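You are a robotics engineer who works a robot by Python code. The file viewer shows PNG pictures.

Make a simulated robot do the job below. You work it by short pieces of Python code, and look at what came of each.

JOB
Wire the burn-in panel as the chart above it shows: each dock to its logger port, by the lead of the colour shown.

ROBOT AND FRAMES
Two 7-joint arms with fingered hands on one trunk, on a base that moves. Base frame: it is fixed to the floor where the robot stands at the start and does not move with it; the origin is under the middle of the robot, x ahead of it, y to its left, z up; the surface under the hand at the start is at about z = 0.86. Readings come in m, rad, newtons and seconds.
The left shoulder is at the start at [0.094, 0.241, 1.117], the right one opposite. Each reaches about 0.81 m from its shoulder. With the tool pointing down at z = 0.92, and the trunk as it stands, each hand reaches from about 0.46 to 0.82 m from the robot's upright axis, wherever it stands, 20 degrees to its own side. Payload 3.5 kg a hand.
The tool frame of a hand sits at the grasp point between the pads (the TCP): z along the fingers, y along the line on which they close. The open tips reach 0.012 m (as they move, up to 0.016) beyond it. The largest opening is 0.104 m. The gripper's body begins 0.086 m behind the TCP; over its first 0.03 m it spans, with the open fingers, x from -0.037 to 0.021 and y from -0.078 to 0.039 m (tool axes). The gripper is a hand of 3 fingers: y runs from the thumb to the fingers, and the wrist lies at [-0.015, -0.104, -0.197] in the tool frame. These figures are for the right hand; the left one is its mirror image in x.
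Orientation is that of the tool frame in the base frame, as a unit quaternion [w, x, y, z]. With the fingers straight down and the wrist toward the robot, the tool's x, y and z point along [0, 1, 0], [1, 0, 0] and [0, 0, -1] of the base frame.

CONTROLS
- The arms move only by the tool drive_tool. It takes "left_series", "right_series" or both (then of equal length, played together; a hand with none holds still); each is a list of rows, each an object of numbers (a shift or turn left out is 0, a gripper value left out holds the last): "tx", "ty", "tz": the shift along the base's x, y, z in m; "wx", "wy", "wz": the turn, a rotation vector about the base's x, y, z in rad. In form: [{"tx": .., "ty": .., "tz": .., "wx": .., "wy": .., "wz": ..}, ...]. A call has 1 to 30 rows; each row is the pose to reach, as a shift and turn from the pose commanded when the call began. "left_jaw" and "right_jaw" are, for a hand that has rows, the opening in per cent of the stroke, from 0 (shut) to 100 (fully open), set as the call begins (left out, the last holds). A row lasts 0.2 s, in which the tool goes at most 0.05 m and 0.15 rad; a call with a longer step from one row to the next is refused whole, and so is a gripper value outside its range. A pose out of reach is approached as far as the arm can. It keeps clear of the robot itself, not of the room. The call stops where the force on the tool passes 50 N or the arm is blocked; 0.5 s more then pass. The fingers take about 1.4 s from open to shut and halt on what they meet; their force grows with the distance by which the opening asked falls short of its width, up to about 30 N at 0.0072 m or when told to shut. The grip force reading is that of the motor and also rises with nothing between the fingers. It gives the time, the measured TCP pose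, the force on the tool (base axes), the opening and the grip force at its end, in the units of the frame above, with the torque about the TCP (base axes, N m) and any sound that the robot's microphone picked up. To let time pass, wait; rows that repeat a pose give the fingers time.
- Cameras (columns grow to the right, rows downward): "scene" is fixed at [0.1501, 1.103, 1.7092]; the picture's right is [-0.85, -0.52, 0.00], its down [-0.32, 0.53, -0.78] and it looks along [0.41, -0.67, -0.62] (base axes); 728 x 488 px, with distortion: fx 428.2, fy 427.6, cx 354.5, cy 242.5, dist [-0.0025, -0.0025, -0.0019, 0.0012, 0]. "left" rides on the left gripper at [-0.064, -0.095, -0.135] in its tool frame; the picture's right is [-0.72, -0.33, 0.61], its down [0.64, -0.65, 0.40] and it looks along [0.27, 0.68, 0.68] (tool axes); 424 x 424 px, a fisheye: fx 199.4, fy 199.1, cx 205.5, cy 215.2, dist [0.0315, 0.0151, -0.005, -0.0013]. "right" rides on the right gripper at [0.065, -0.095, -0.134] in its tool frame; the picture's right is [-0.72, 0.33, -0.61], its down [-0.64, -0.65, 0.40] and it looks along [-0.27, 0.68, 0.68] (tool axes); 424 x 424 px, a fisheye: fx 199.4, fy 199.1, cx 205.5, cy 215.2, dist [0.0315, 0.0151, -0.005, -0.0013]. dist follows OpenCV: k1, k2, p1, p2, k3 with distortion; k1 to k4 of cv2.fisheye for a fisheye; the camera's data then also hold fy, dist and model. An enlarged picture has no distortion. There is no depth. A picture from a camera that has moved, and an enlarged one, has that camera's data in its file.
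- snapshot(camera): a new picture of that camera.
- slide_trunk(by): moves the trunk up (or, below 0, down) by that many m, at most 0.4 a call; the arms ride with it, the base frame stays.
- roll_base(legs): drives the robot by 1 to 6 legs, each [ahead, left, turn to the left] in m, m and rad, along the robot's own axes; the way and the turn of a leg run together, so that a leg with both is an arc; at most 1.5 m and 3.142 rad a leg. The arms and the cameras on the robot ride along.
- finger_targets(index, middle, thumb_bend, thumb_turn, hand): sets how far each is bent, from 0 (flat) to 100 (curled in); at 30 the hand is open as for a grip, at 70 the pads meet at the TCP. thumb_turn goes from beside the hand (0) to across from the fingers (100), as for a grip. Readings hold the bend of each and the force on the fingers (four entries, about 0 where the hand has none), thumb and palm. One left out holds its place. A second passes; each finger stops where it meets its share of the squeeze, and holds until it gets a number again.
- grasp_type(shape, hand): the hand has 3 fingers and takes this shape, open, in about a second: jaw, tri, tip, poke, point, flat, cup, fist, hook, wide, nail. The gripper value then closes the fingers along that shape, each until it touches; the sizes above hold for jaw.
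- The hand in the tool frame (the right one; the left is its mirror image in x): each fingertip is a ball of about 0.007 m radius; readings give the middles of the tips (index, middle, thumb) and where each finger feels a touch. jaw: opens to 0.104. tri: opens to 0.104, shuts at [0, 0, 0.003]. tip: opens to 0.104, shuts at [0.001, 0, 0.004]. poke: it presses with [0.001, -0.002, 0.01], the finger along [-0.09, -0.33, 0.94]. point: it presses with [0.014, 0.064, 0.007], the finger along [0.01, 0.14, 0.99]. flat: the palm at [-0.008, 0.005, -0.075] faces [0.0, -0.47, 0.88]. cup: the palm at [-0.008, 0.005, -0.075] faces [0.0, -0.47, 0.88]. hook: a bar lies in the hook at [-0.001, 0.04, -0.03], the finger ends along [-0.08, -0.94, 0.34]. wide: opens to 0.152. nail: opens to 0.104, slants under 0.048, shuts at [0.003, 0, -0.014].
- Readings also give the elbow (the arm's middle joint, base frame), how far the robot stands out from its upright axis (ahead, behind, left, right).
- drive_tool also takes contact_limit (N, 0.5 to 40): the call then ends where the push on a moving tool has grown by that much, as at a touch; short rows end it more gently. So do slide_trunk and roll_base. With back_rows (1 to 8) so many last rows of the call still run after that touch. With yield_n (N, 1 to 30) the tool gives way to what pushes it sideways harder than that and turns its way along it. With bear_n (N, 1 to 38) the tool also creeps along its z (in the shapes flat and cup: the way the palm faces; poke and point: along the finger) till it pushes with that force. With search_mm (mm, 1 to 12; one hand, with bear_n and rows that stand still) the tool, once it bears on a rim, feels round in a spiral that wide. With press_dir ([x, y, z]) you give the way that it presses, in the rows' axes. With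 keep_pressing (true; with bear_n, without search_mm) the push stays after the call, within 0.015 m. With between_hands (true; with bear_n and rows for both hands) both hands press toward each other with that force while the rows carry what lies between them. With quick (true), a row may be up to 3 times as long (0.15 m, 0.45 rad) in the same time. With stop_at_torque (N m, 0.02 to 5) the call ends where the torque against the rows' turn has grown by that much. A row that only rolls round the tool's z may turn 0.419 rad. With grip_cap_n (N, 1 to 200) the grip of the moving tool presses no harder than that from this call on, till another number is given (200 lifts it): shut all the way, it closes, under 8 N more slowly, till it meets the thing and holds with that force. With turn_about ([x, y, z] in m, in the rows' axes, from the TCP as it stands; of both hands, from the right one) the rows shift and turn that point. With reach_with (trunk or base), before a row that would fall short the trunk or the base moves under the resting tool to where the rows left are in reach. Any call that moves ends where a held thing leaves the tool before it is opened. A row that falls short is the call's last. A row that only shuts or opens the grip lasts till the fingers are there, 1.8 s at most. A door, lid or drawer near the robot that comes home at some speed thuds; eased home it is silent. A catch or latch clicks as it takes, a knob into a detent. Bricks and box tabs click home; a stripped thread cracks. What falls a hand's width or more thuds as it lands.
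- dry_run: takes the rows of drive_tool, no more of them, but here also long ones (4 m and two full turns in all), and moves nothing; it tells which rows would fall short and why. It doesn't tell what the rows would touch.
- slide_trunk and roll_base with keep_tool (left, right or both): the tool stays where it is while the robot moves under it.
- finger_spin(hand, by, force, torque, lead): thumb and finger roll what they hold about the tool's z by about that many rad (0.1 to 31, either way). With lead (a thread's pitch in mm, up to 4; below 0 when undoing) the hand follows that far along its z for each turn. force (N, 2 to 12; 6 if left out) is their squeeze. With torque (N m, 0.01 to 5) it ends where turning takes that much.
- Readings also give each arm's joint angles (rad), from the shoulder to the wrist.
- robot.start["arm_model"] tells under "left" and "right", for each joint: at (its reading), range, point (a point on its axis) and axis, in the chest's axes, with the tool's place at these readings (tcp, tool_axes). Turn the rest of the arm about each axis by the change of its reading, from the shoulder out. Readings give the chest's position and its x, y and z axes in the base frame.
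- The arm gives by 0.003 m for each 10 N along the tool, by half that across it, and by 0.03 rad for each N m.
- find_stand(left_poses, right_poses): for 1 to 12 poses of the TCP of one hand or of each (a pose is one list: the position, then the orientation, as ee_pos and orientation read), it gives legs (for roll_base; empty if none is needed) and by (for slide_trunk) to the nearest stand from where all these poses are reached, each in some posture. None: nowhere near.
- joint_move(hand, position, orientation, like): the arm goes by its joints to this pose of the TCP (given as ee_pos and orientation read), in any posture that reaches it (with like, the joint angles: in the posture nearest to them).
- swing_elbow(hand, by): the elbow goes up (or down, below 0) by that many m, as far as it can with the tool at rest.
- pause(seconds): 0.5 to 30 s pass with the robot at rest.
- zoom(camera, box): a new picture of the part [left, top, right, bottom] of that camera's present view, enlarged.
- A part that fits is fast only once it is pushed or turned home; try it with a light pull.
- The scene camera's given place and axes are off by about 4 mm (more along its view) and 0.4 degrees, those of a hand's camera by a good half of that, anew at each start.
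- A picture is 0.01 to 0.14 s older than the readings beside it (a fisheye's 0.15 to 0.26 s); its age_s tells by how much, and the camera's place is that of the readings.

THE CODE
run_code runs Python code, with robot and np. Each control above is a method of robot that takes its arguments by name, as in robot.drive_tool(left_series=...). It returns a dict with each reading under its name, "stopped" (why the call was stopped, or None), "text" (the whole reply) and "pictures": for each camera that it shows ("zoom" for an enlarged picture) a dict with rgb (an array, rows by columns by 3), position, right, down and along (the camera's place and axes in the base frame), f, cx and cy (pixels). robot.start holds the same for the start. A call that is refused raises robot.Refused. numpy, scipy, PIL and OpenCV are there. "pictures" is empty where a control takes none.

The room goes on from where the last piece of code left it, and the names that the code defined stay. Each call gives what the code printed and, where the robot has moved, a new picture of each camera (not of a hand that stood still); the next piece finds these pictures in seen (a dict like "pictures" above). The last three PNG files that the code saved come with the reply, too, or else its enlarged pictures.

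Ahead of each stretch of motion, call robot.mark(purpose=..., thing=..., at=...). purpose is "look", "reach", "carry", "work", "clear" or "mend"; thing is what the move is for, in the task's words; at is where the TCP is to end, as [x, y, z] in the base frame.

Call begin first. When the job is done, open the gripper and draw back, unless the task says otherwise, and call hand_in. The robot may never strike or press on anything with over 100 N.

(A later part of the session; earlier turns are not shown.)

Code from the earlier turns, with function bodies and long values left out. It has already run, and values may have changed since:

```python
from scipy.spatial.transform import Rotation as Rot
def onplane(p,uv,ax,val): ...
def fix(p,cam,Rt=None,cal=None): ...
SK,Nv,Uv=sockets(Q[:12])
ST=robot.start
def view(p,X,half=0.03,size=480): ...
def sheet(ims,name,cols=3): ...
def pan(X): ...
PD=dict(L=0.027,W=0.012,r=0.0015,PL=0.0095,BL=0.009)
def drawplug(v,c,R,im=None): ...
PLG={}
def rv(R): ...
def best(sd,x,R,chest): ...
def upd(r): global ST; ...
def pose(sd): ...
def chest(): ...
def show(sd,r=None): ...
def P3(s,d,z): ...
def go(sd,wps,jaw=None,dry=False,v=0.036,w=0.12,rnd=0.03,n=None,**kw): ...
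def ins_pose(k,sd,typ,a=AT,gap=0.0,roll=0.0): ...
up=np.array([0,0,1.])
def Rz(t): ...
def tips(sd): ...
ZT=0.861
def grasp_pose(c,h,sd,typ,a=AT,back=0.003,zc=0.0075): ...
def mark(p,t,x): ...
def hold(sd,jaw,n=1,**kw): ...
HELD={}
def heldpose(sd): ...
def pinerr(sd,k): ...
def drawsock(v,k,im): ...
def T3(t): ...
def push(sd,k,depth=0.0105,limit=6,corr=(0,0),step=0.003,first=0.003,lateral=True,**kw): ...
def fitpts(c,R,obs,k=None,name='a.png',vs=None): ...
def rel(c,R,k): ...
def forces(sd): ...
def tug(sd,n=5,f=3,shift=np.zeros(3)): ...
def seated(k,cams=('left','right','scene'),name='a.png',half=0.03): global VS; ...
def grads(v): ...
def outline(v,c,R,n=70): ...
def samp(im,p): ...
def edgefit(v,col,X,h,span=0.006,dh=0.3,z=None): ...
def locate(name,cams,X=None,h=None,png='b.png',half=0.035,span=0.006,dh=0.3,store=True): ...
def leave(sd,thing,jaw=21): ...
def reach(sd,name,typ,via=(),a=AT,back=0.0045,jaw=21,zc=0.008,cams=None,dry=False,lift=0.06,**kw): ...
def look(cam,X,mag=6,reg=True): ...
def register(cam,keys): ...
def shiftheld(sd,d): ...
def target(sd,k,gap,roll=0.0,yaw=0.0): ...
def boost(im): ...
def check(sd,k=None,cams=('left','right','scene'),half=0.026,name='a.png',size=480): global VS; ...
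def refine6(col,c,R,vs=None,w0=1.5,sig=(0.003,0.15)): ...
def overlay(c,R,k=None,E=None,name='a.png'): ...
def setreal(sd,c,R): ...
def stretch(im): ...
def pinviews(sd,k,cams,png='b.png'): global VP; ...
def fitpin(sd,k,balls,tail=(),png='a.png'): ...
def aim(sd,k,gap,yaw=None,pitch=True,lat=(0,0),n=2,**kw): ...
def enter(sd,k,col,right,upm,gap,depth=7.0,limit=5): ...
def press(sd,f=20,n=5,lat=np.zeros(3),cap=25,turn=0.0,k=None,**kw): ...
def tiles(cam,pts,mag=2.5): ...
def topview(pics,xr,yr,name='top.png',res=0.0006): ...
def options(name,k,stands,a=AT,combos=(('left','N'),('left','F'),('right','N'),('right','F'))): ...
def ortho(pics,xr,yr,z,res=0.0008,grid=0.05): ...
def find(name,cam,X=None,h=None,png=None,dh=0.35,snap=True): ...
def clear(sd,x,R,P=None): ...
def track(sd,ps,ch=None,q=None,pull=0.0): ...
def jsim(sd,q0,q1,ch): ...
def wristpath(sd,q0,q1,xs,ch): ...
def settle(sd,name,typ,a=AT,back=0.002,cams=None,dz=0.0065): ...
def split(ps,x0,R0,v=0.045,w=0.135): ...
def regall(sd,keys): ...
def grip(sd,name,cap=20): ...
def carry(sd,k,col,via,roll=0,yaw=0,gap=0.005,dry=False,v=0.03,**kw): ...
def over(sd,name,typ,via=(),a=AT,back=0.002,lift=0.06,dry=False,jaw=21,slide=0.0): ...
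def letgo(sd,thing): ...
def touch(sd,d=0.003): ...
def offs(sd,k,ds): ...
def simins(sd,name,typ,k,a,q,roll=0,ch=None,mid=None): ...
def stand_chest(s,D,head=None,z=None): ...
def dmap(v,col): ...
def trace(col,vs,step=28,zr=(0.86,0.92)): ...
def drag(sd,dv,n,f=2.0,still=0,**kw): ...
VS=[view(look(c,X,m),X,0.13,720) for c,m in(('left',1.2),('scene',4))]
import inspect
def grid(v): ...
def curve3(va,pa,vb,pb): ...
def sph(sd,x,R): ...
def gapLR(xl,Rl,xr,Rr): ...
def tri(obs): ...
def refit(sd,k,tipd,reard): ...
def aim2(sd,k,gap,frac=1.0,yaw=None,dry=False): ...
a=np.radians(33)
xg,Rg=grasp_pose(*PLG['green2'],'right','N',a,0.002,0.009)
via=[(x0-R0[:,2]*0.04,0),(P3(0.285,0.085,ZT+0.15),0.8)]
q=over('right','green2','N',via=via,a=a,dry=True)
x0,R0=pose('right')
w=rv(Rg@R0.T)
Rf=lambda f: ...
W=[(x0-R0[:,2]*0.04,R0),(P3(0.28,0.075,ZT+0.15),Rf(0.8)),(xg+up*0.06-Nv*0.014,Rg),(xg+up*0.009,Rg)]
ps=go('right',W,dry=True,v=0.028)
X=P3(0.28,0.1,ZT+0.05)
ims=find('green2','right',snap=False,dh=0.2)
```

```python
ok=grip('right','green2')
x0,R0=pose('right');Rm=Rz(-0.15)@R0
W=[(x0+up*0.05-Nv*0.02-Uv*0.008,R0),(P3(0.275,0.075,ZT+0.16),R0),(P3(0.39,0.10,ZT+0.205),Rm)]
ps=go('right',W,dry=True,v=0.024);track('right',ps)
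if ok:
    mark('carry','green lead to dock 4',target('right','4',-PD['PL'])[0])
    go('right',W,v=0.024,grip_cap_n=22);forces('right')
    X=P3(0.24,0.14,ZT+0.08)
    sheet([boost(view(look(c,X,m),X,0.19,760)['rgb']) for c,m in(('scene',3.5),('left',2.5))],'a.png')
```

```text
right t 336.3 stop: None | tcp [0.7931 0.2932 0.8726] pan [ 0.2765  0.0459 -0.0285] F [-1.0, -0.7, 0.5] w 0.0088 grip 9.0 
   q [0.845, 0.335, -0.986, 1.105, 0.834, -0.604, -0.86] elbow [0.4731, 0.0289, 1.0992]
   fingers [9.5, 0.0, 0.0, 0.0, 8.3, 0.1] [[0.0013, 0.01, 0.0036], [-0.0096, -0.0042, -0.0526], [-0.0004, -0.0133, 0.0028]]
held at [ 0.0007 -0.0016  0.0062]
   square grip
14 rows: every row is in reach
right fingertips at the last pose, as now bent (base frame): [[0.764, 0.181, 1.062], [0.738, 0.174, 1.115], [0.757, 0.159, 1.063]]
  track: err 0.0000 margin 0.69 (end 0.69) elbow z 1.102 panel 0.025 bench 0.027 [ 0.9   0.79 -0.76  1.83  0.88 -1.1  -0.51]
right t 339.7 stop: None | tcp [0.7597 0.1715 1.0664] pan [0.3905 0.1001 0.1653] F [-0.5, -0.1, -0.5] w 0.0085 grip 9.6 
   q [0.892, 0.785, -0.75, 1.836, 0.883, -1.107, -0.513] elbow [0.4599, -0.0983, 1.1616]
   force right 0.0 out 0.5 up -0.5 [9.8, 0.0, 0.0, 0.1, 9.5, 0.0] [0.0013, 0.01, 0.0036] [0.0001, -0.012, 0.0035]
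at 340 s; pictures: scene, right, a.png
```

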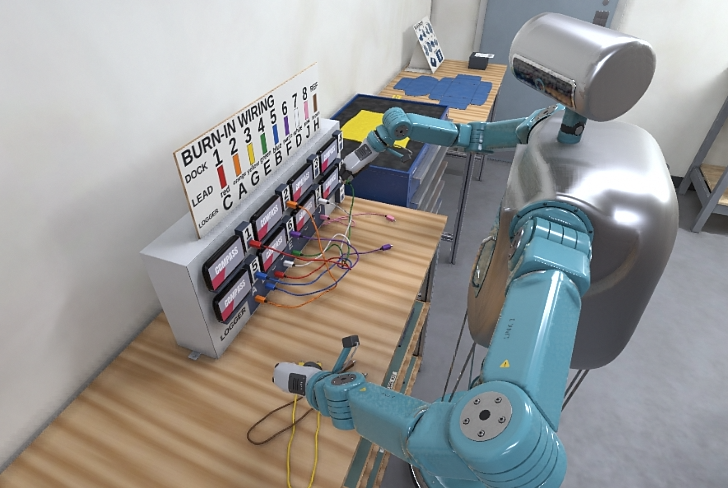

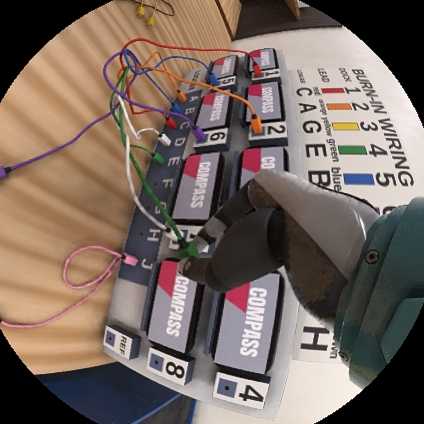

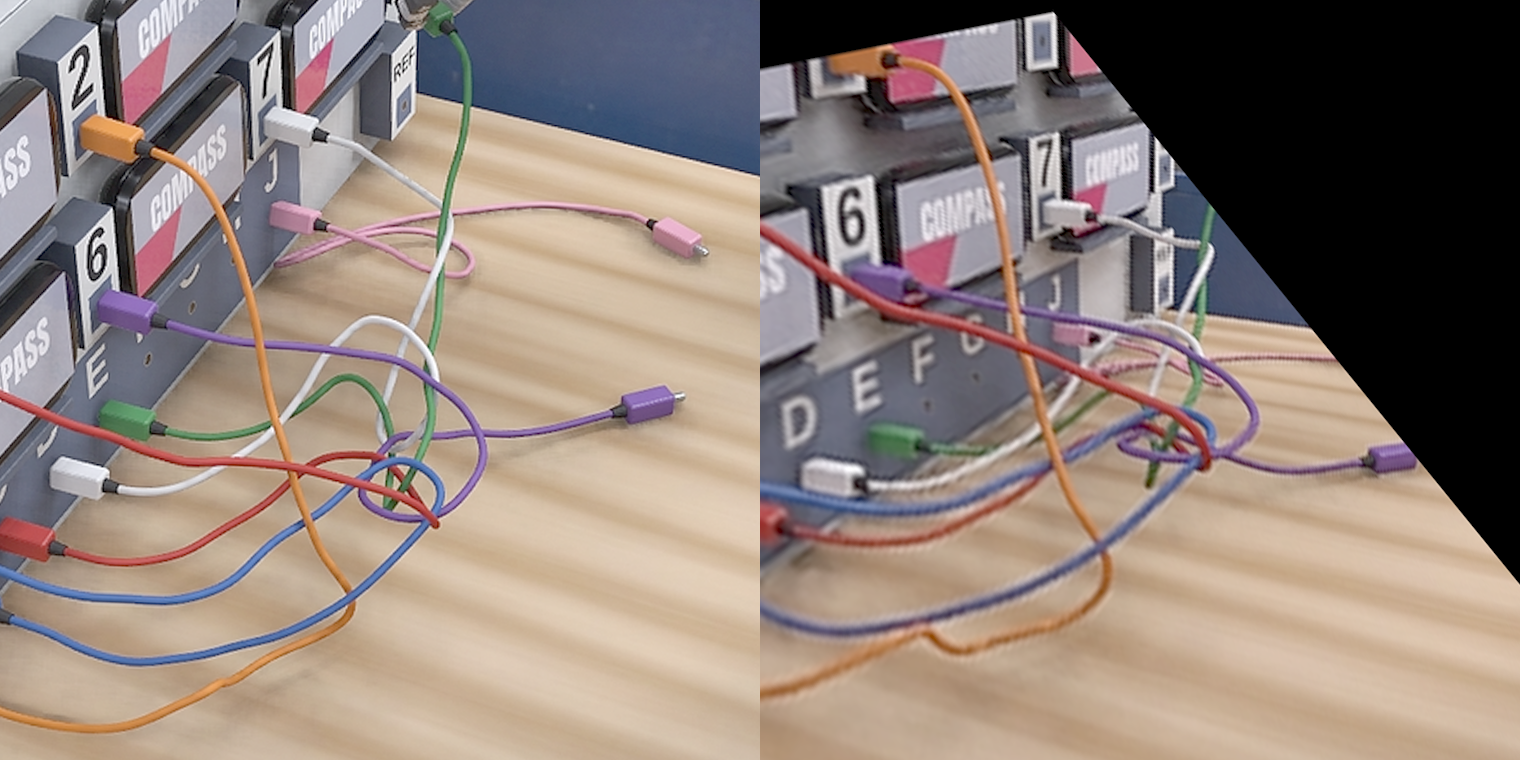

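```python
x0,R0=pose('right');xi,Ri=target('right','4',0.008,0,0.05);w=rv(Ri@R0.T);Rf=lambda f:Rot.from_rotvec(w*f).as_matrix()@R0
W=[(P3(0.565,0.095,ZT+0.245),Rf(0.3))]
ps=go('right',W,dry=True,v=0.03);track('right',ps)
go('right',W,v=0.03,contact_limit=4);forces('right')
X=P3(0.28,0.12,ZT+0.1)
sheet([boost(view(look('scene',X,3),X,0.22,900)['rgb'])],'a.png')
```

```text
8 rows: every row is in reach
right fingertips at the last pose, as now bent (base frame): [[0.798, 0.01, 1.101], [0.769, 0.001, 1.159], [0.795, -0.011, 1.103]]
  track: err 0.0000 margin 0.70 (end 0.90) elbow z 1.165 panel 0.053 bench 0.214 [ 0.93  1.05 -0.58  1.47  1.55 -1.11 -1.3 ]
right t 347.4 stop: None | tcp [0.7952 0.0011 1.1056] pan [0.5644 0.095  0.2045] F [-0.7, 1.7, 0.3] w 0.0092 grip 9.8 
   q [0.897, 1.049, -0.546, 1.477, 1.546, -1.105, -1.297] elbow [0.4262, -0.1599, 1.204]
   force right -1.8 out 0.4 up 0.3 [10.1, 0.0, 0.1, 0.0, 8.9, 0.1] [0.0013, 0.01, 0.0036] [-0.0001, -0.0121, 0.0016]
at 349 s; pictures: scene, right, a.png
```

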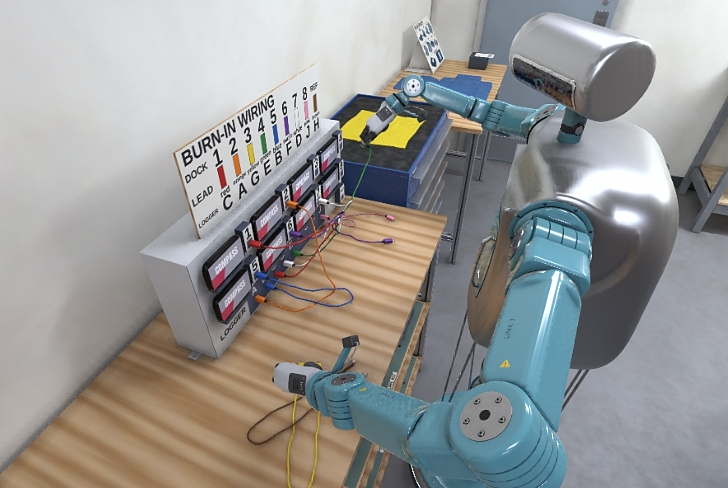

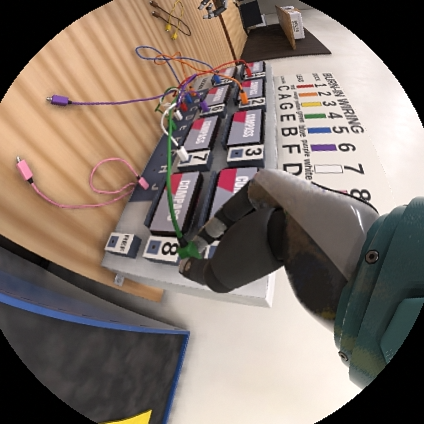

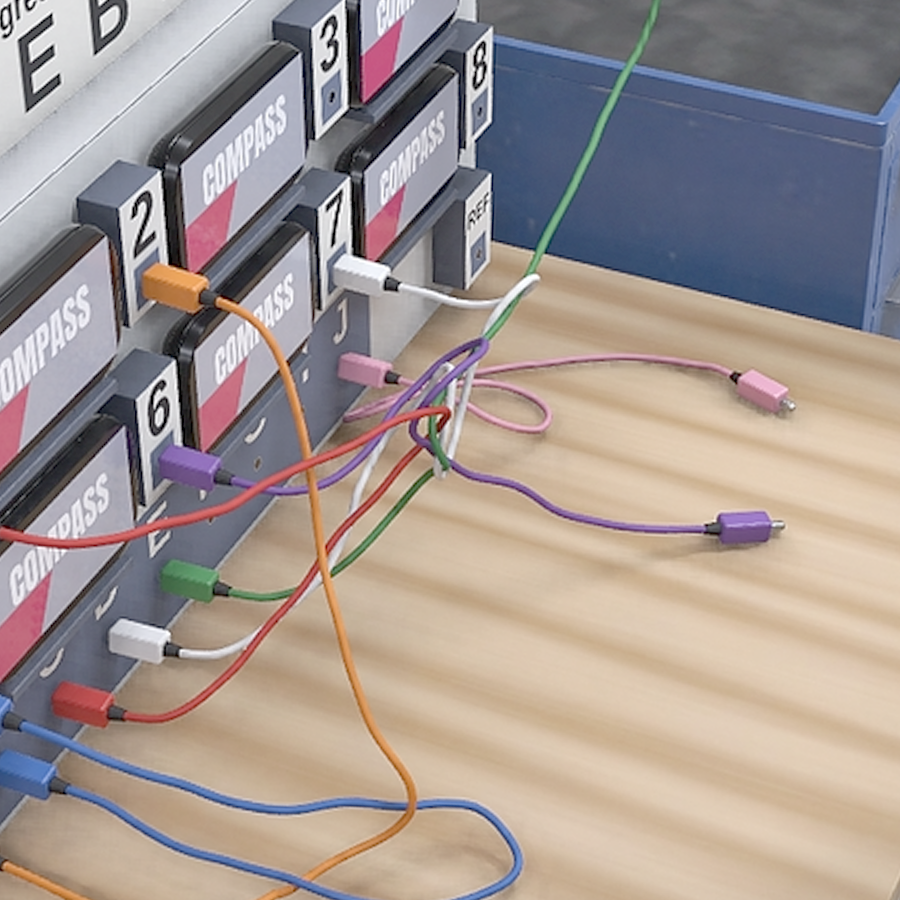

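```python
ct,Rp=HELD['right'];hh=np.radians(-45);Rd=Rz(hh)@Rp.T;cd=P3(0.445,0.17,ZT+0.0065);xd=cd-Rd@ct
x0,R0=pose('right');w=rv(Rd@R0.T);Rf=lambda f:Rot.from_rotvec(w*f).as_matrix()@R0
W=[(P3(0.50,0.185,ZT+0.12),Rf(0.7)),(xd+up*0.035+Uv*0.012,Rd),(xd+up*0.012,Rd)]
ps=go('right',W,dry=True,v=0.028);track('right',ps)
mark('carry','green plug, laid down until ports F, G and H are done',xd)
go('right',W,v=0.028);forces('right');check('right',None,('right','scene'),name='b.png')
X=P3(0.3,0.14,ZT+0.05);sheet([boost(view(look('scene',X,3),X,0.22,900)['rgb'])],'a.png')
```

```text
13 rows: every row is in reach
right fingertips at the last pose, as now bent (base frame): [[0.707, 0.114, 0.881], [0.68, 0.124, 0.939], [0.692, 0.097, 0.883]]
  track: err 0.0000 margin 0.48 (end 0.67) elbow z 1.073 panel 0.059 bench 0.030 [ 0.35  0.71 -0.68  1.84  0.11 -0.99  0.07]
right t 354.4 stop: None | tcp [0.6987 0.1093 0.8849] pan [ 0.441   0.1711 -0.0162] F [-0.2, 0.4, -0.4] w 0.0079 grip 9.8 
   q [0.354, 0.717, -0.695, 1.85, 0.112, -0.998, 0.073] elbow [0.366, -0.0986, 1.078]
   force right -0.4 out 0.1 up -0.4 [9.2, 0.0, 0.0, 0.1, 9.2, 0.0] [0.0009, 0.009, 0.0039] [0.0011, -0.0127, 0.003]
at 354 s; pictures: scene, right, b.png, a.png
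```

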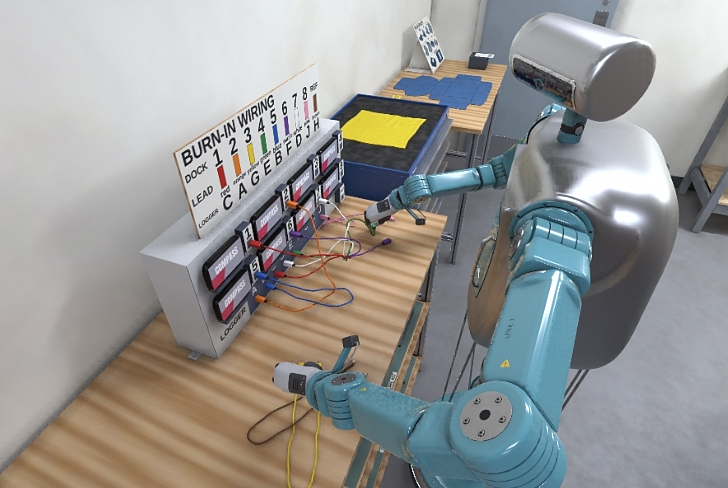

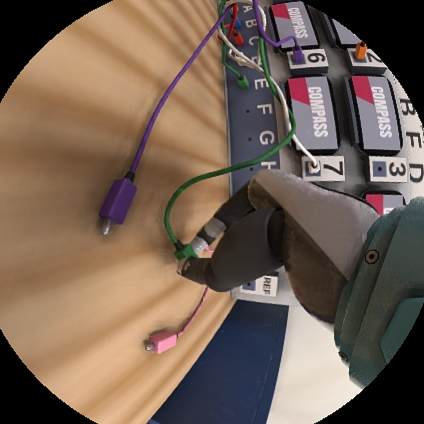

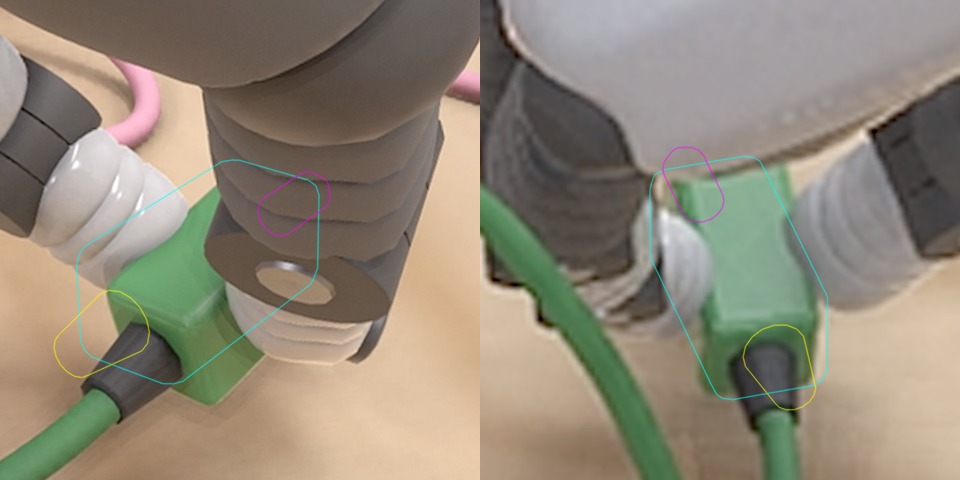

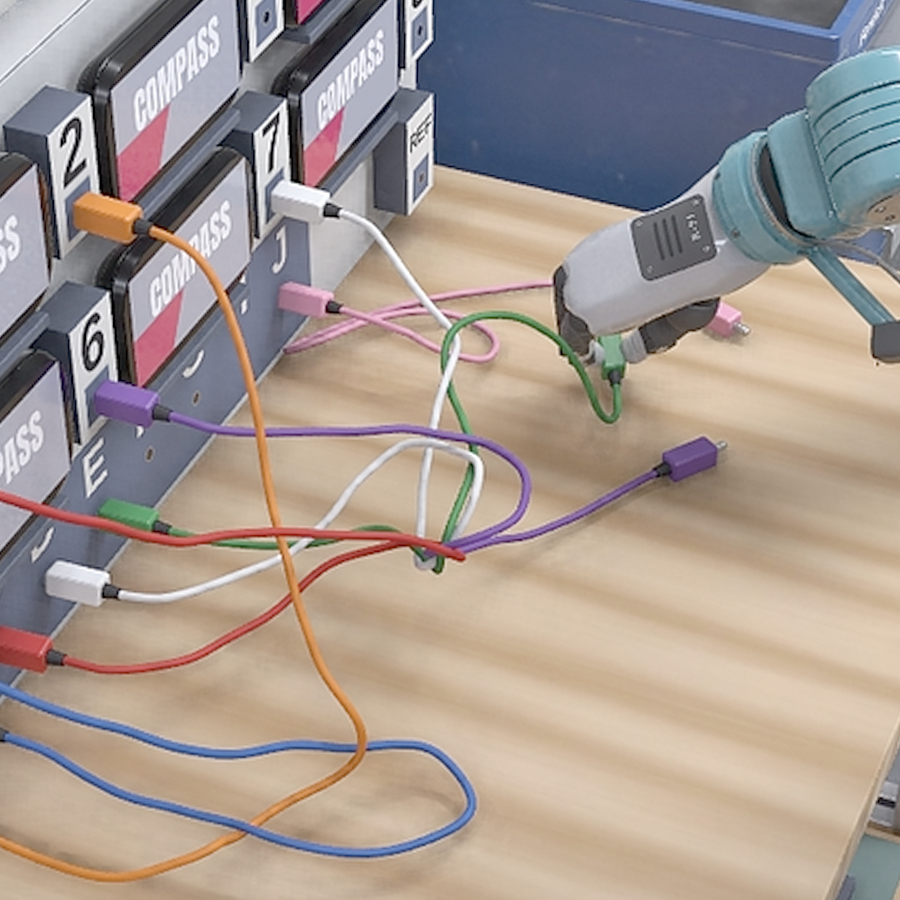

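```python
upd(robot.drive_tool(right_series=[T3(-up*0.004+Uv*0.006),T3(-up*0.008+Uv*0.01),T3(-up*0.0125+Uv*0.011)],contact_limit=2.5));show('right');print(tips('right')[:,2])
mark('clear','green lead',pose('right')[0]+up*0.05);hold('right',24)
sc=fix(robot.snapshot(camera='scene')['pictures']['scene'],'scene');X=onplane(sc,(386,242),2,ZT+0.0065)
ims=find('purple1','scene',X[:2],-100,dh=0.5)+find('purple1','right',snap=False,dh=0.3);print(pan(PLG['purple1'][0]))
X=cd+Uv*0.011;ims+=[boost(view(look('scene',X),X,0.05,360)['rgb'])];sheet(ims,'a.png')
options('purple1','F',[(0.16,0.67),(0.1,0.666),(0.45,0.666)],a=np.radians(42),combos=(('right','N'),('left','F')))
```

```text
right t 355.9 stop: stopped in row 3 (right hand): the force on the tool changed by as much as was asked; the commanded pose now lies on the row's line, as far along as the tool got | tcp [0.701  0.0991 0.8754] pan [ 0.4515  0.1706 -0.0257] F [0.6, 0.0, -0.7] w 0.0079 grip 12.9 
   q [0.342, 0.73, -0.689, 1.817, 0.115, -0.949, 0.072] elbow [0.3635, -0.1048, 1.0767]
[0.8716 0.9297 0.8725]
right t 357.4 stop: None | tcp [0.7011 0.0991 0.8756] pan [ 0.4515  0.1705 -0.0255] F [-0.6, 0.0, -0.3] w 0.0245 grip 0.0 
   q [0.342, 0.73, -0.689, 1.817, 0.115, -0.949, 0.072] elbow [0.3635, -0.1048, 1.0767]
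   fingers [0.1, 0.0, 0.1, 0.0, 0.0, 0.0] [[0.0, 0.019, 0.0039], [-0.0083, -0.0033, -0.0503], [0.0003, -0.0212, 0.0031]]
   purple1 scene [0.6282 0.1461 0.867 ] -113.4 deg, err 0.17, edges 1.00
   purple1 right [0.6259 0.1454 0.867 ] -114.6 deg, err 0.05, edges 1.00
[ 0.3927  0.2364 -0.0341]
purple1 -> F [(0.16, 0.67), (0.1, 0.666), (0.45, 0.666)]
   right N  0.24/ 0.49 |  0.32/ 0.54 |    --/   --   wrist s,d [0.18 0.25]
   left  F  0.09/   -- |    --/   -- |  0.81/ 0.41   wrist s,d [0.18 0.25]
at 357 s; pictures: scene, right, a.png
```

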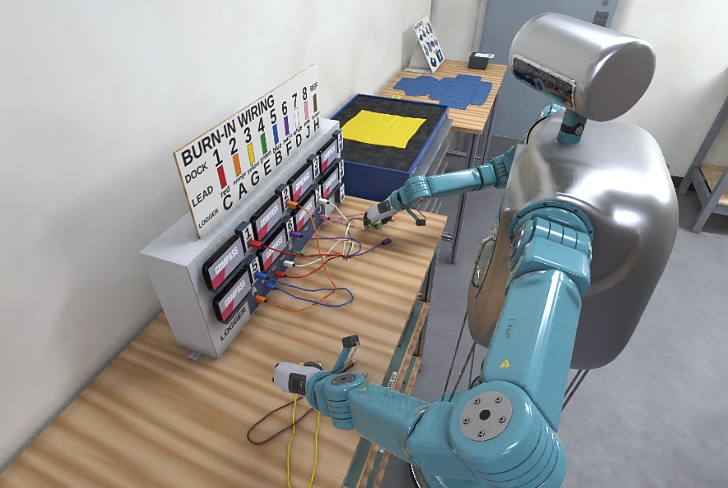

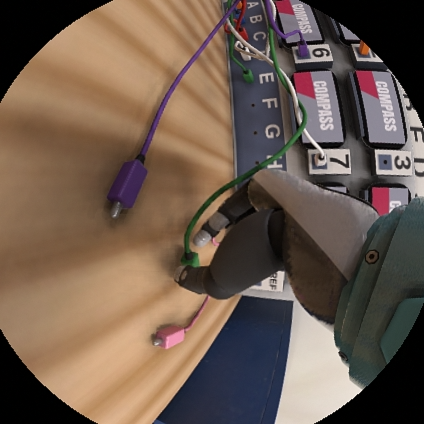

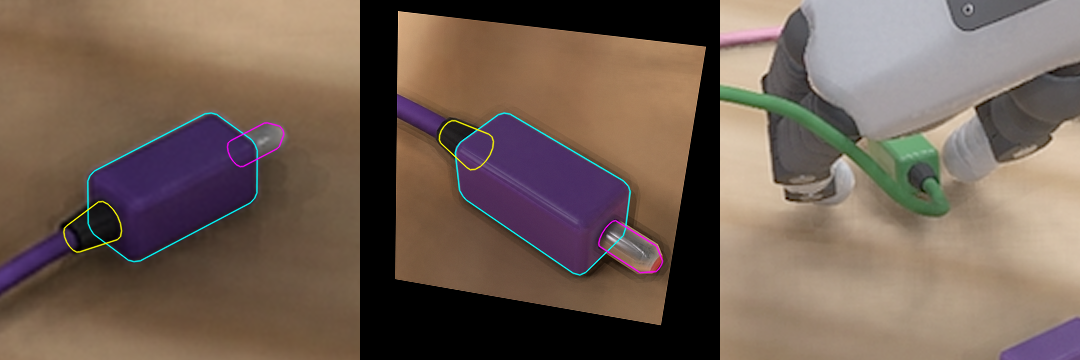

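```python
PLG['purple1']=(np.array([0.6268,0.1457,0.867]),np.radians(-114.2));a=np.radians(38)
x0,R0=pose('right');via=[(x0+up*0.05+Uv*0.005,0.1)]
q=over('right','purple1','N',via=via,a=a,dry=True);print(best('right',*grasp_pose(*PLG['purple1'],'right','N',a),chest())[:2])
simins('right','purple1','N','F',a,q,mid=P3(0.30,0.15,ZT+0.16))
```

```text
14 every row is in reach
right fingertips at the last pose, as now bent (base frame): [[0.646, 0.138, 0.878], [0.636, 0.171, 0.926], [0.61, 0.155, 0.879]]
  track: err 0.0073 margin 0.00 (end 0.08) elbow z 1.028 panel 0.114 bench 0.025 [ 0.46  0.03 -0.63  1.43 -0.65 -1.93  0.74]
(np.float64(0.24896970301316015), array([ 0.3607, -0.1525, -0.3722,  1.3925, -0.9326, -1.7483,  0.6038]))
  track: err 0.0005 margin 0.00 (end 0.64) elbow z 1.029 panel 0.005 bench 0.030 [ 0.98  0.24 -0.96  0.84  1.4  -0.66 -1.66]
at 357 s; pictures: scene
```

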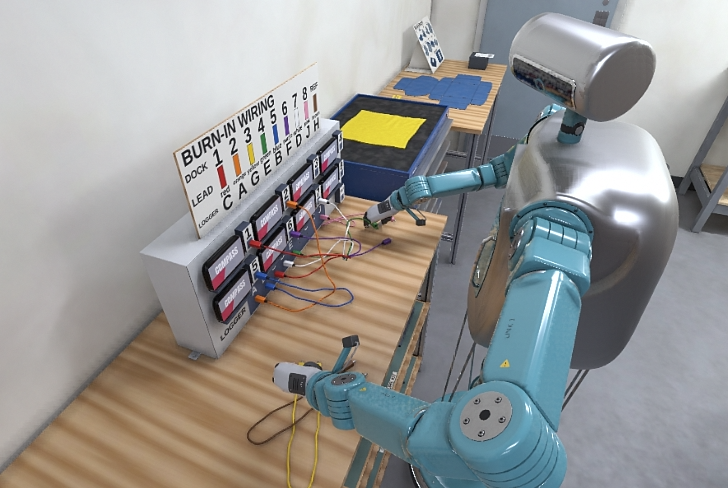

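```python
cP,hP=PLG['purple1'];xg,Rg=grasp_pose(cP,hP+np.radians(5),'right','N',a,0.002,0.009);x0,R0=pose('right');w=rv(Rg@R0.T);Rf=lambda f:Rot.from_rotvec(w*f).as_matrix()@R0
W=[(x0+up*0.045+Uv*0.008,Rf(0.05)),(xg+up*0.042-Nv*0.005+Uv*0.01,Rf(0.75)),(xg+up*0.009,Rg)]
ps=go('right',W,dry=True);track('right',ps)
mark('reach','plug of the purple lead',xg);go('right',W,jaw=22);forces('right')
ims=find('purple1','right',snap=False,dh=0.2);X=P3(0.38,0.19,ZT+0.03);ims+=[boost(view(look('scene',X,5),X,0.11,600)['rgb'])];sheet(ims,'a.png')
```

```text
13 rows: every row is in reach
right fingertips at the last pose, as now bent (base frame): [[0.646, 0.14, 0.879], [0.634, 0.171, 0.927], [0.609, 0.153, 0.88]]
  track: err 0.0000 margin 0.08 (end 0.08) elbow z 1.025 panel 0.117 bench 0.026 [ 0.46  0.1  -0.71  1.49 -0.57 -1.92  0.73]
right t 360.4 stop: None | tcp [0.6278 0.1476 0.8815] pan [ 0.3909  0.2342 -0.0196] F [-0.1, 0.0, 0.2] w 0.0238 grip 0.0 
   q [0.45, 0.094, -0.689, 1.501, -0.588, -1.925, 0.719] elbow [0.3795, 0.0791, 1.0244]
   force right -0.0 out 0.1 up 0.2 [0.0, 0.1, 0.1, 0.2, 0.0, 0.1] [0.0, 0.019, 0.0039] [0.0002, -0.0199, 0.0026]
   purple1 right [0.6242 0.1533 0.867 ] -113.4 deg, err 0.27, edges 1.00
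at 360 s; pictures: scene, right, a.png
```

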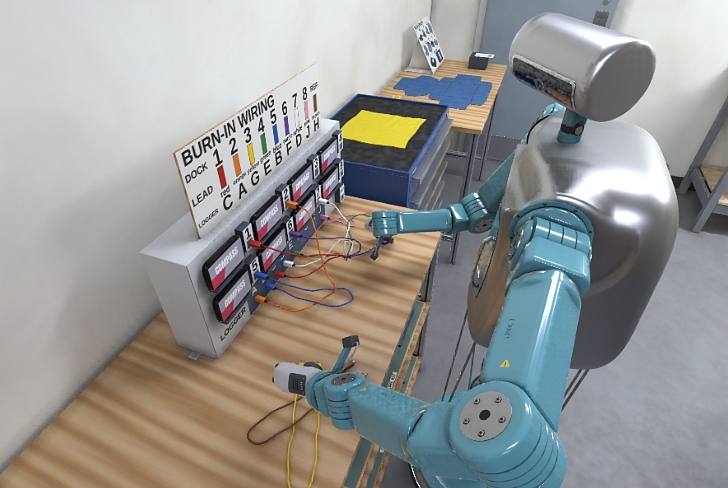

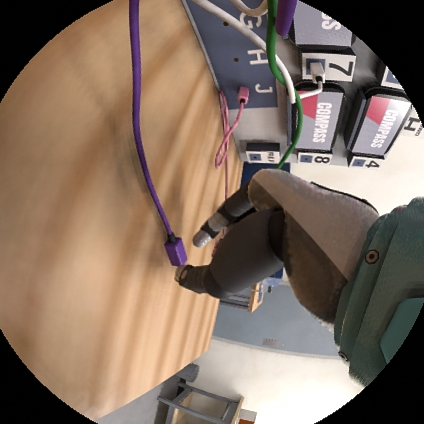

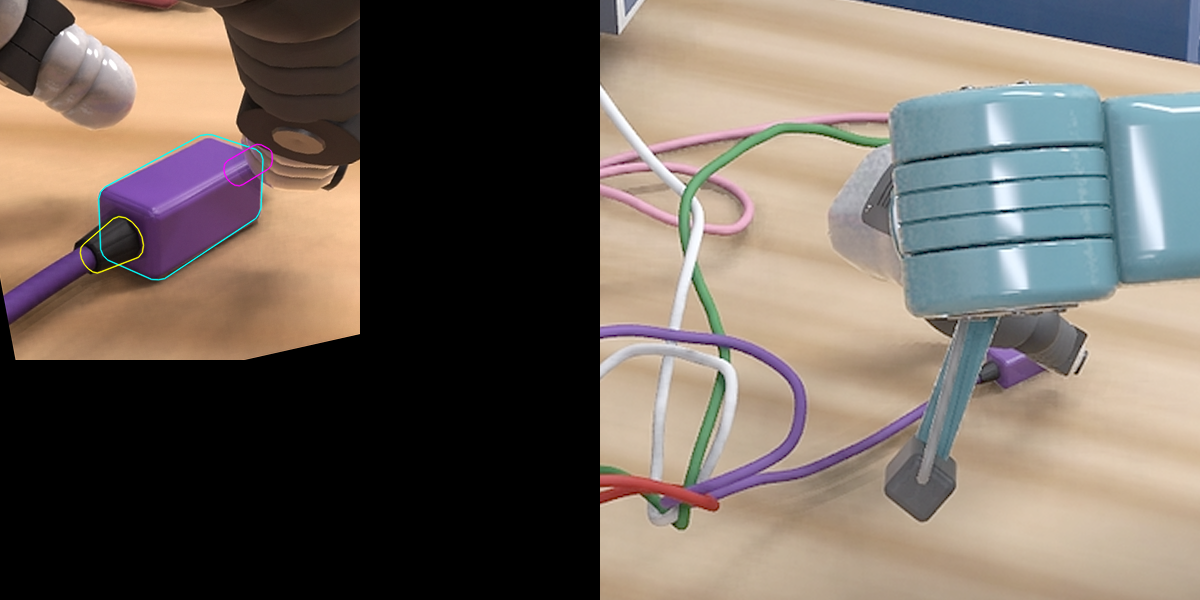

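```python
c2,h2=PLG['purple1'];V=[view(look(cm,cP),cP,0.035,480) for cm in('scene','right','left')]
sheet([drawplug(v,cP,Rz(hP)) for v in V]+[drawplug(v,c2,Rz(h2)) for v in V],'a.png')
```

```text
at 360 s; pictures: a.png
```

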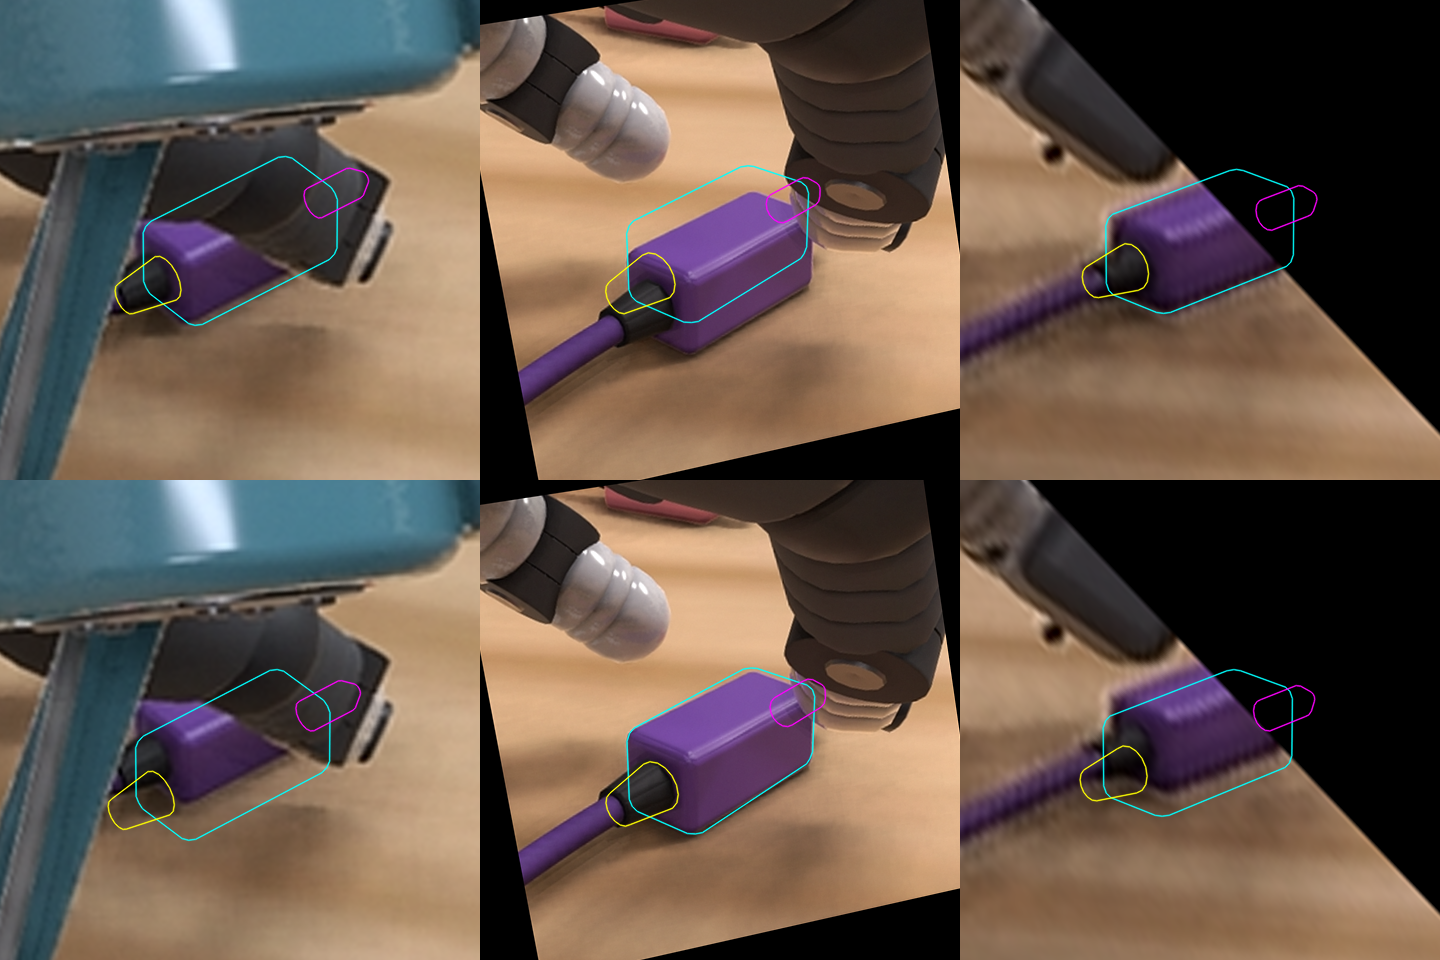

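```python
PLG['purple1']=(cP,hP+np.radians(5));settle('right','purple1','N',a=a,dz=0.002);PLG['purple1']=(cP,hP)
```

```text
right t 361.9 stop: stopped in row 4 (right hand): the force on the tool changed by as much as was asked; the commanded pose now lies on the row's line, as far along as the tool got | tcp [0.631  0.1511 0.8727] pan [ 0.388   0.2304 -0.0284] F [0.0, 0.0, -0.2] w 0.0233 grip 0.1 
   q [0.456, 0.099, -0.714, 1.466, -0.567, -1.894, 0.759] elbow [0.3803, 0.0789, 1.0276]
   tips z [0.87   0.8704]
at 362 s; pictures: scene, right, a.png
```

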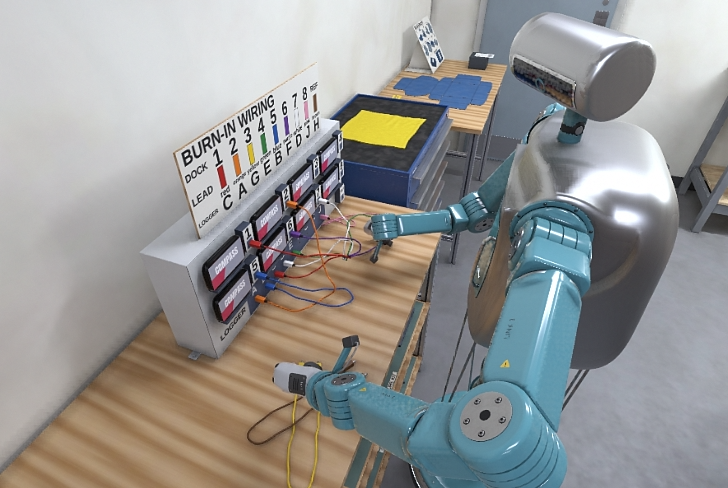

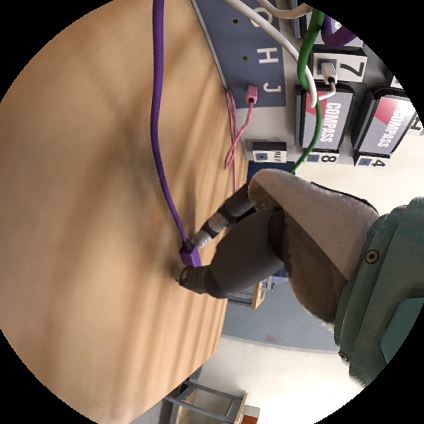

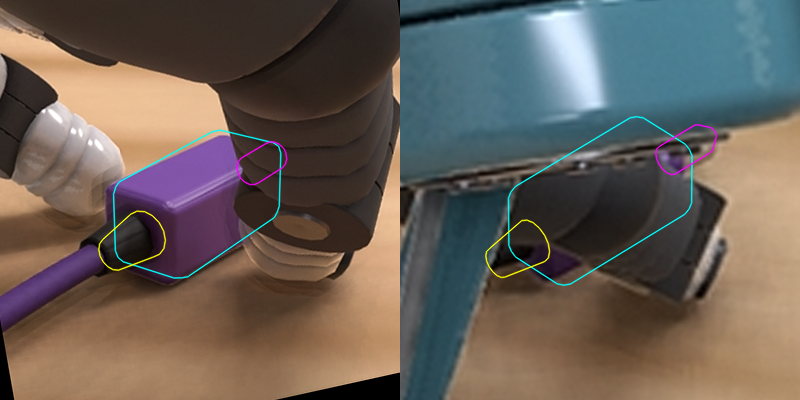

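```python
PLG['purple1']=(cP,hP+np.radians(4));ok=grip('right','purple1')
x0,R0=pose('right');via=[(x0+up*0.035,0.12),(P3(0.35,0.19,ZT+0.15),0.55),(P3(0.26,0.085,ZT+0.155),0.97),(P3(0.252,0.068,ZT+0.08),1.0)]
carry('right','F','purple',via,yaw=0.05,gap=0.007,dry=True)
```

```text
right t 362.6 stop: None | tcp [0.6298 0.1496 0.8721] pan [ 0.3893  0.2319 -0.029 ] F [0.1, 0.1, 2.1] w 0.008 grip 3.2 
   q [0.454, 0.101, -0.714, 1.471, -0.569, -1.895, 0.757] elbow [0.3817, 0.0773, 1.0266]
   fingers [3.1, 0.0, 0.0, 0.0, 0.8, 0.1] [[0.0008, 0.0119, 0.0049], [-0.0084, -0.0038, -0.047], [0.0003, -0.0139, 0.0026]]
held at [-0.0006 -0.001   0.0069]
   square grip
26 every row is in reach
right fingertips at the last pose, as now bent (base frame): [[0.799, 0.333, 0.901], [0.78, 0.311, 0.948], [0.805, 0.308, 0.903]]
  track: err 0.0000 margin 0.11 (end 0.69) elbow z 1.025 panel 0.023 bench 0.023 [ 0.93  0.29 -0.91  0.95  1.39 -0.73 -1.7 ]
at 363 s; pictures: scene, right
```

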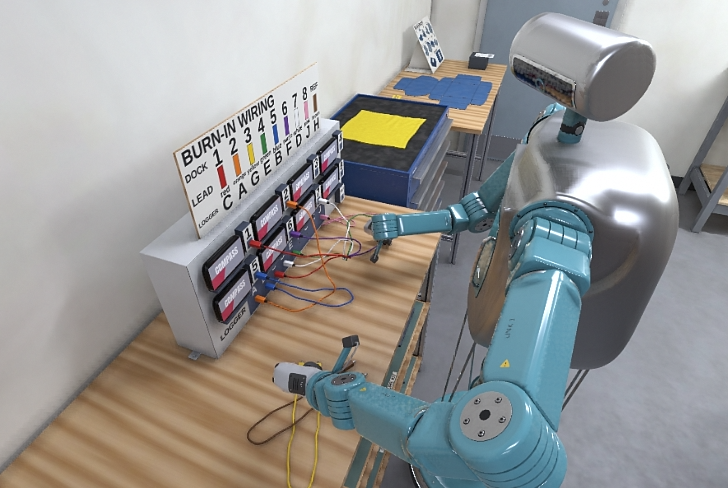

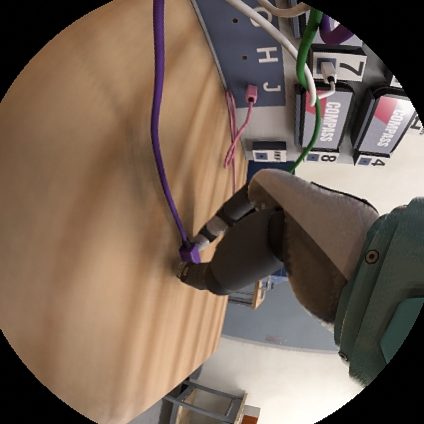

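```python
carry('right','F','purple',via,yaw=0.05,gap=0.007)
register('right','GH');register('left','FGH3');check('right','F',('right','left','scene'),size=520)
```

```text
right t 368.1 stop: None | tcp [0.8001 0.3215 0.9047] pan [0.2499 0.0341 0.0036] F [0.0, 0.6, 0.7] w 0.0068 grip 9.2 
   q [0.915, 0.283, -0.88, 0.953, 1.363, -0.745, -1.691] elbow [0.4839, 0.0477, 1.117]
   force right -0.6 out -0.1 up 0.7 [9.0, 0.1, 0.0, 0.0, 9.0, 0.0] [0.0009, 0.0072, 0.0044] [-0.0011, -0.0156, 0.0034]
  register right ['H'] shift mm [-0.3  2.   0.2] turn mrad [ 0.4 -0.1  0.8] worst 0.0
  register left ['F', '3'] shift mm [ 0.9 -0.4  0.1] turn mrad [ 1.1 -1.6  0.6] worst 0.4
   pin tip: right -0.6, gap 5.9, up -1.7 mm; axis right -2.6 up -0.3 deg
at 368 s; pictures: scene, right, a.png
```

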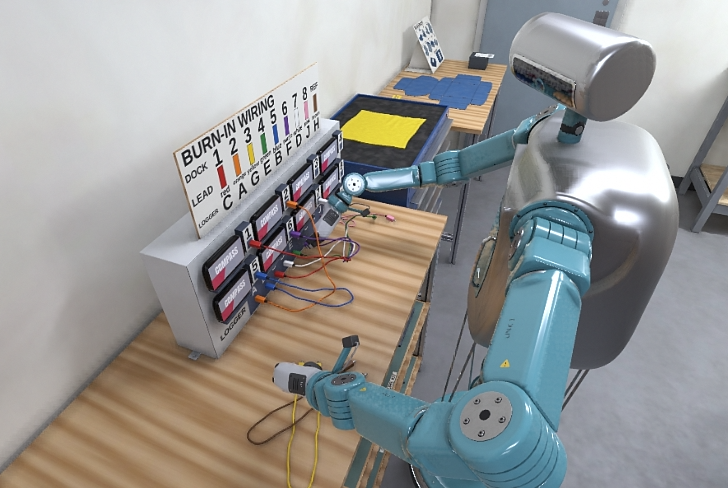

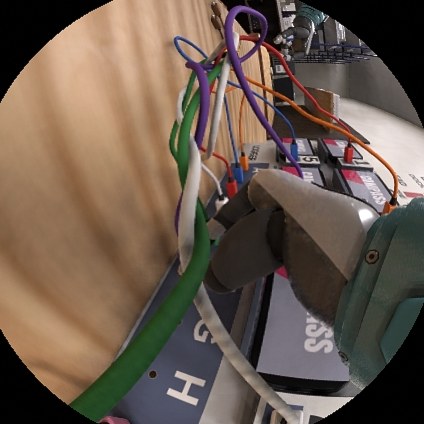

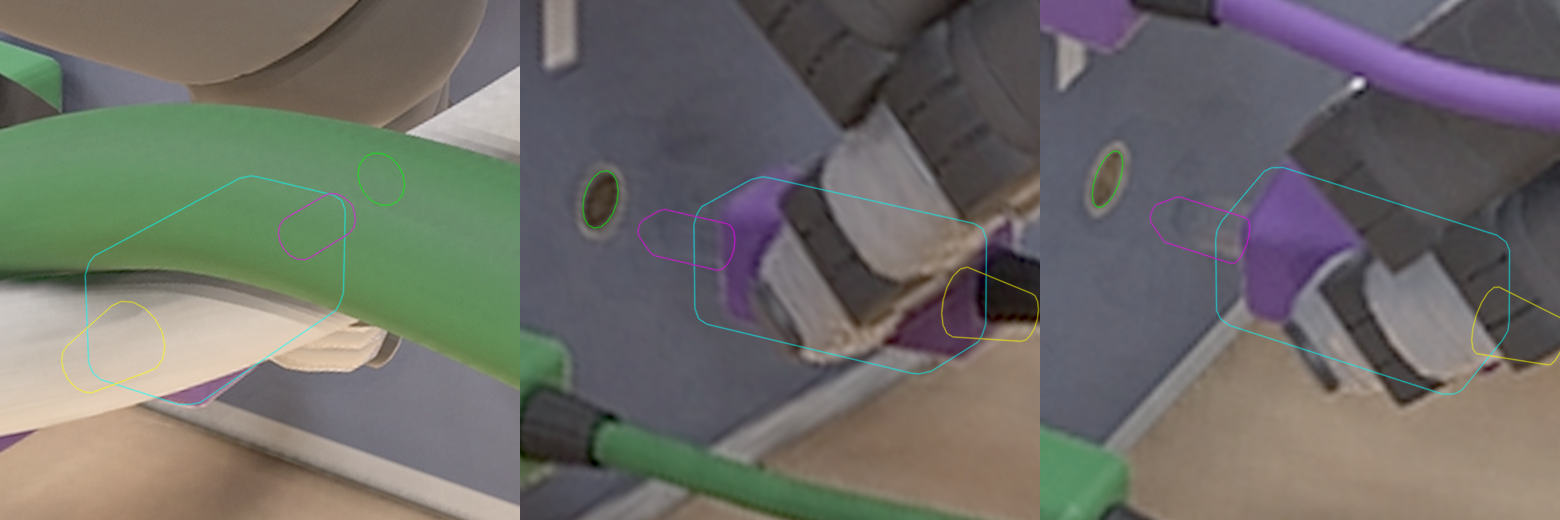

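```python
def recentre(sd):
    T=np.array(ST[sd+'_fingertips']);ct=HELD[sd][0].copy();ct[1]=(T[0,1]+T[2,1])/2;HELD[sd]=(ct,HELD[sd][1])
def check2(sd,k,cams,half=0.02,size=600):
    global VS
    c,R=heldpose(sd);X=c+R[:,0]*0.016;VS=[view(look(cm,X),X,half,size) for cm in cams];raw=[];ov=[]
    for v in VS:
        g=v['rgb'].astype(float);cc=g[size//4:3*size//4,:size*6//10].reshape(-1,3);lo,hi=np.percentile(cc,1),np.percentile(cc,99)
        im=np.clip((g-lo)/(hi-lo)*235+10,0,255).astype(np.uint8);raw.append(im);ov.append(drawsock(v,k,drawplug(v,c,R,im.copy())))
    pinerr(sd,k);sheet(raw+ov,'a.png',len(cams))
recentre('right');check2('right','F',('left','scene'),size=520)
```

```text
pin tip: right 2.6, gap 5.7, up -1.7 mm; axis right -2.6 up -0.3 deg
at 368 s; pictures: a.png
```

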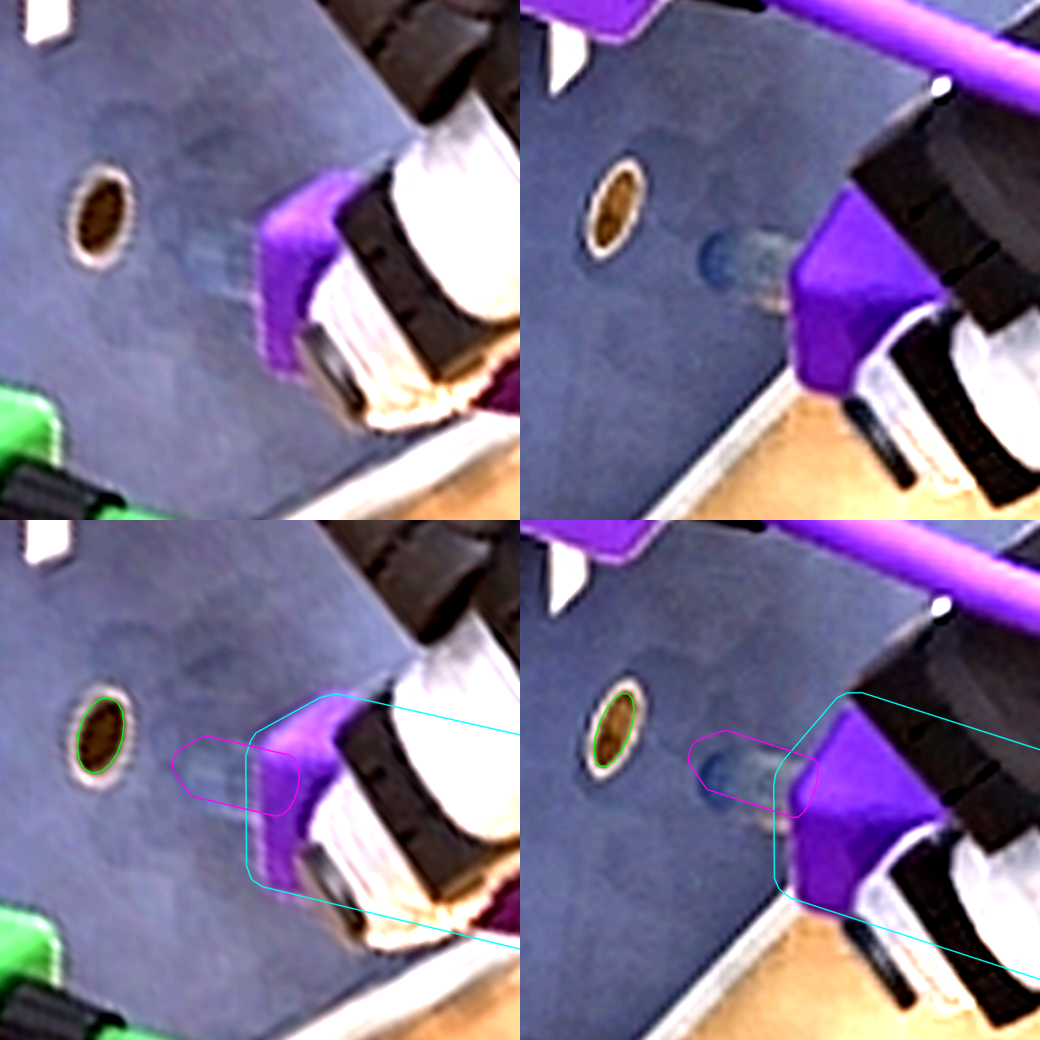

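```python
o=offs('right','F',[(8,10),(11,17)])
aim2('right','F',0.002,0.0)
register('left','G3');check2('right','F',('left','scene'),size=520)
```

```text
res [ 0.1  0.1 -0.1 -0.2]
   pin tip: right 1.3, gap 7.4, up -1.8 mm; axis right -2.6 up -0.3 deg
right t 369.0 stop: None | tcp [0.8037 0.3239 0.9082] pan [0.2481 0.0301 0.0071] F [0.2, 0.4, 0.4] w 0.0069 grip 8.3 
   q [0.93, 0.264, -0.876, 0.916, 1.37, -0.749, -1.709] elbow [0.4886, 0.051, 1.1192]
   force right -0.4 out -0.3 up 0.4 [8.9, 0.1, 0.0, 0.1, 9.0, 0.1] [0.0009, 0.0072, 0.0044] [-0.0011, -0.0156, 0.0034]
   pin tip: right -0.4, gap 3.4, up 1.7 mm; axis right -2.6 up -0.3 deg
  register left ['3'] shift mm [0.2 0.2 0.1] turn mrad [-0.2 -0.2  0.7] worst 0.0
   pin tip: right -0.4, gap 3.4, up 1.7 mm; axis right -2.6 up -0.3 deg
at 369 s; pictures: scene, right, a.png
```

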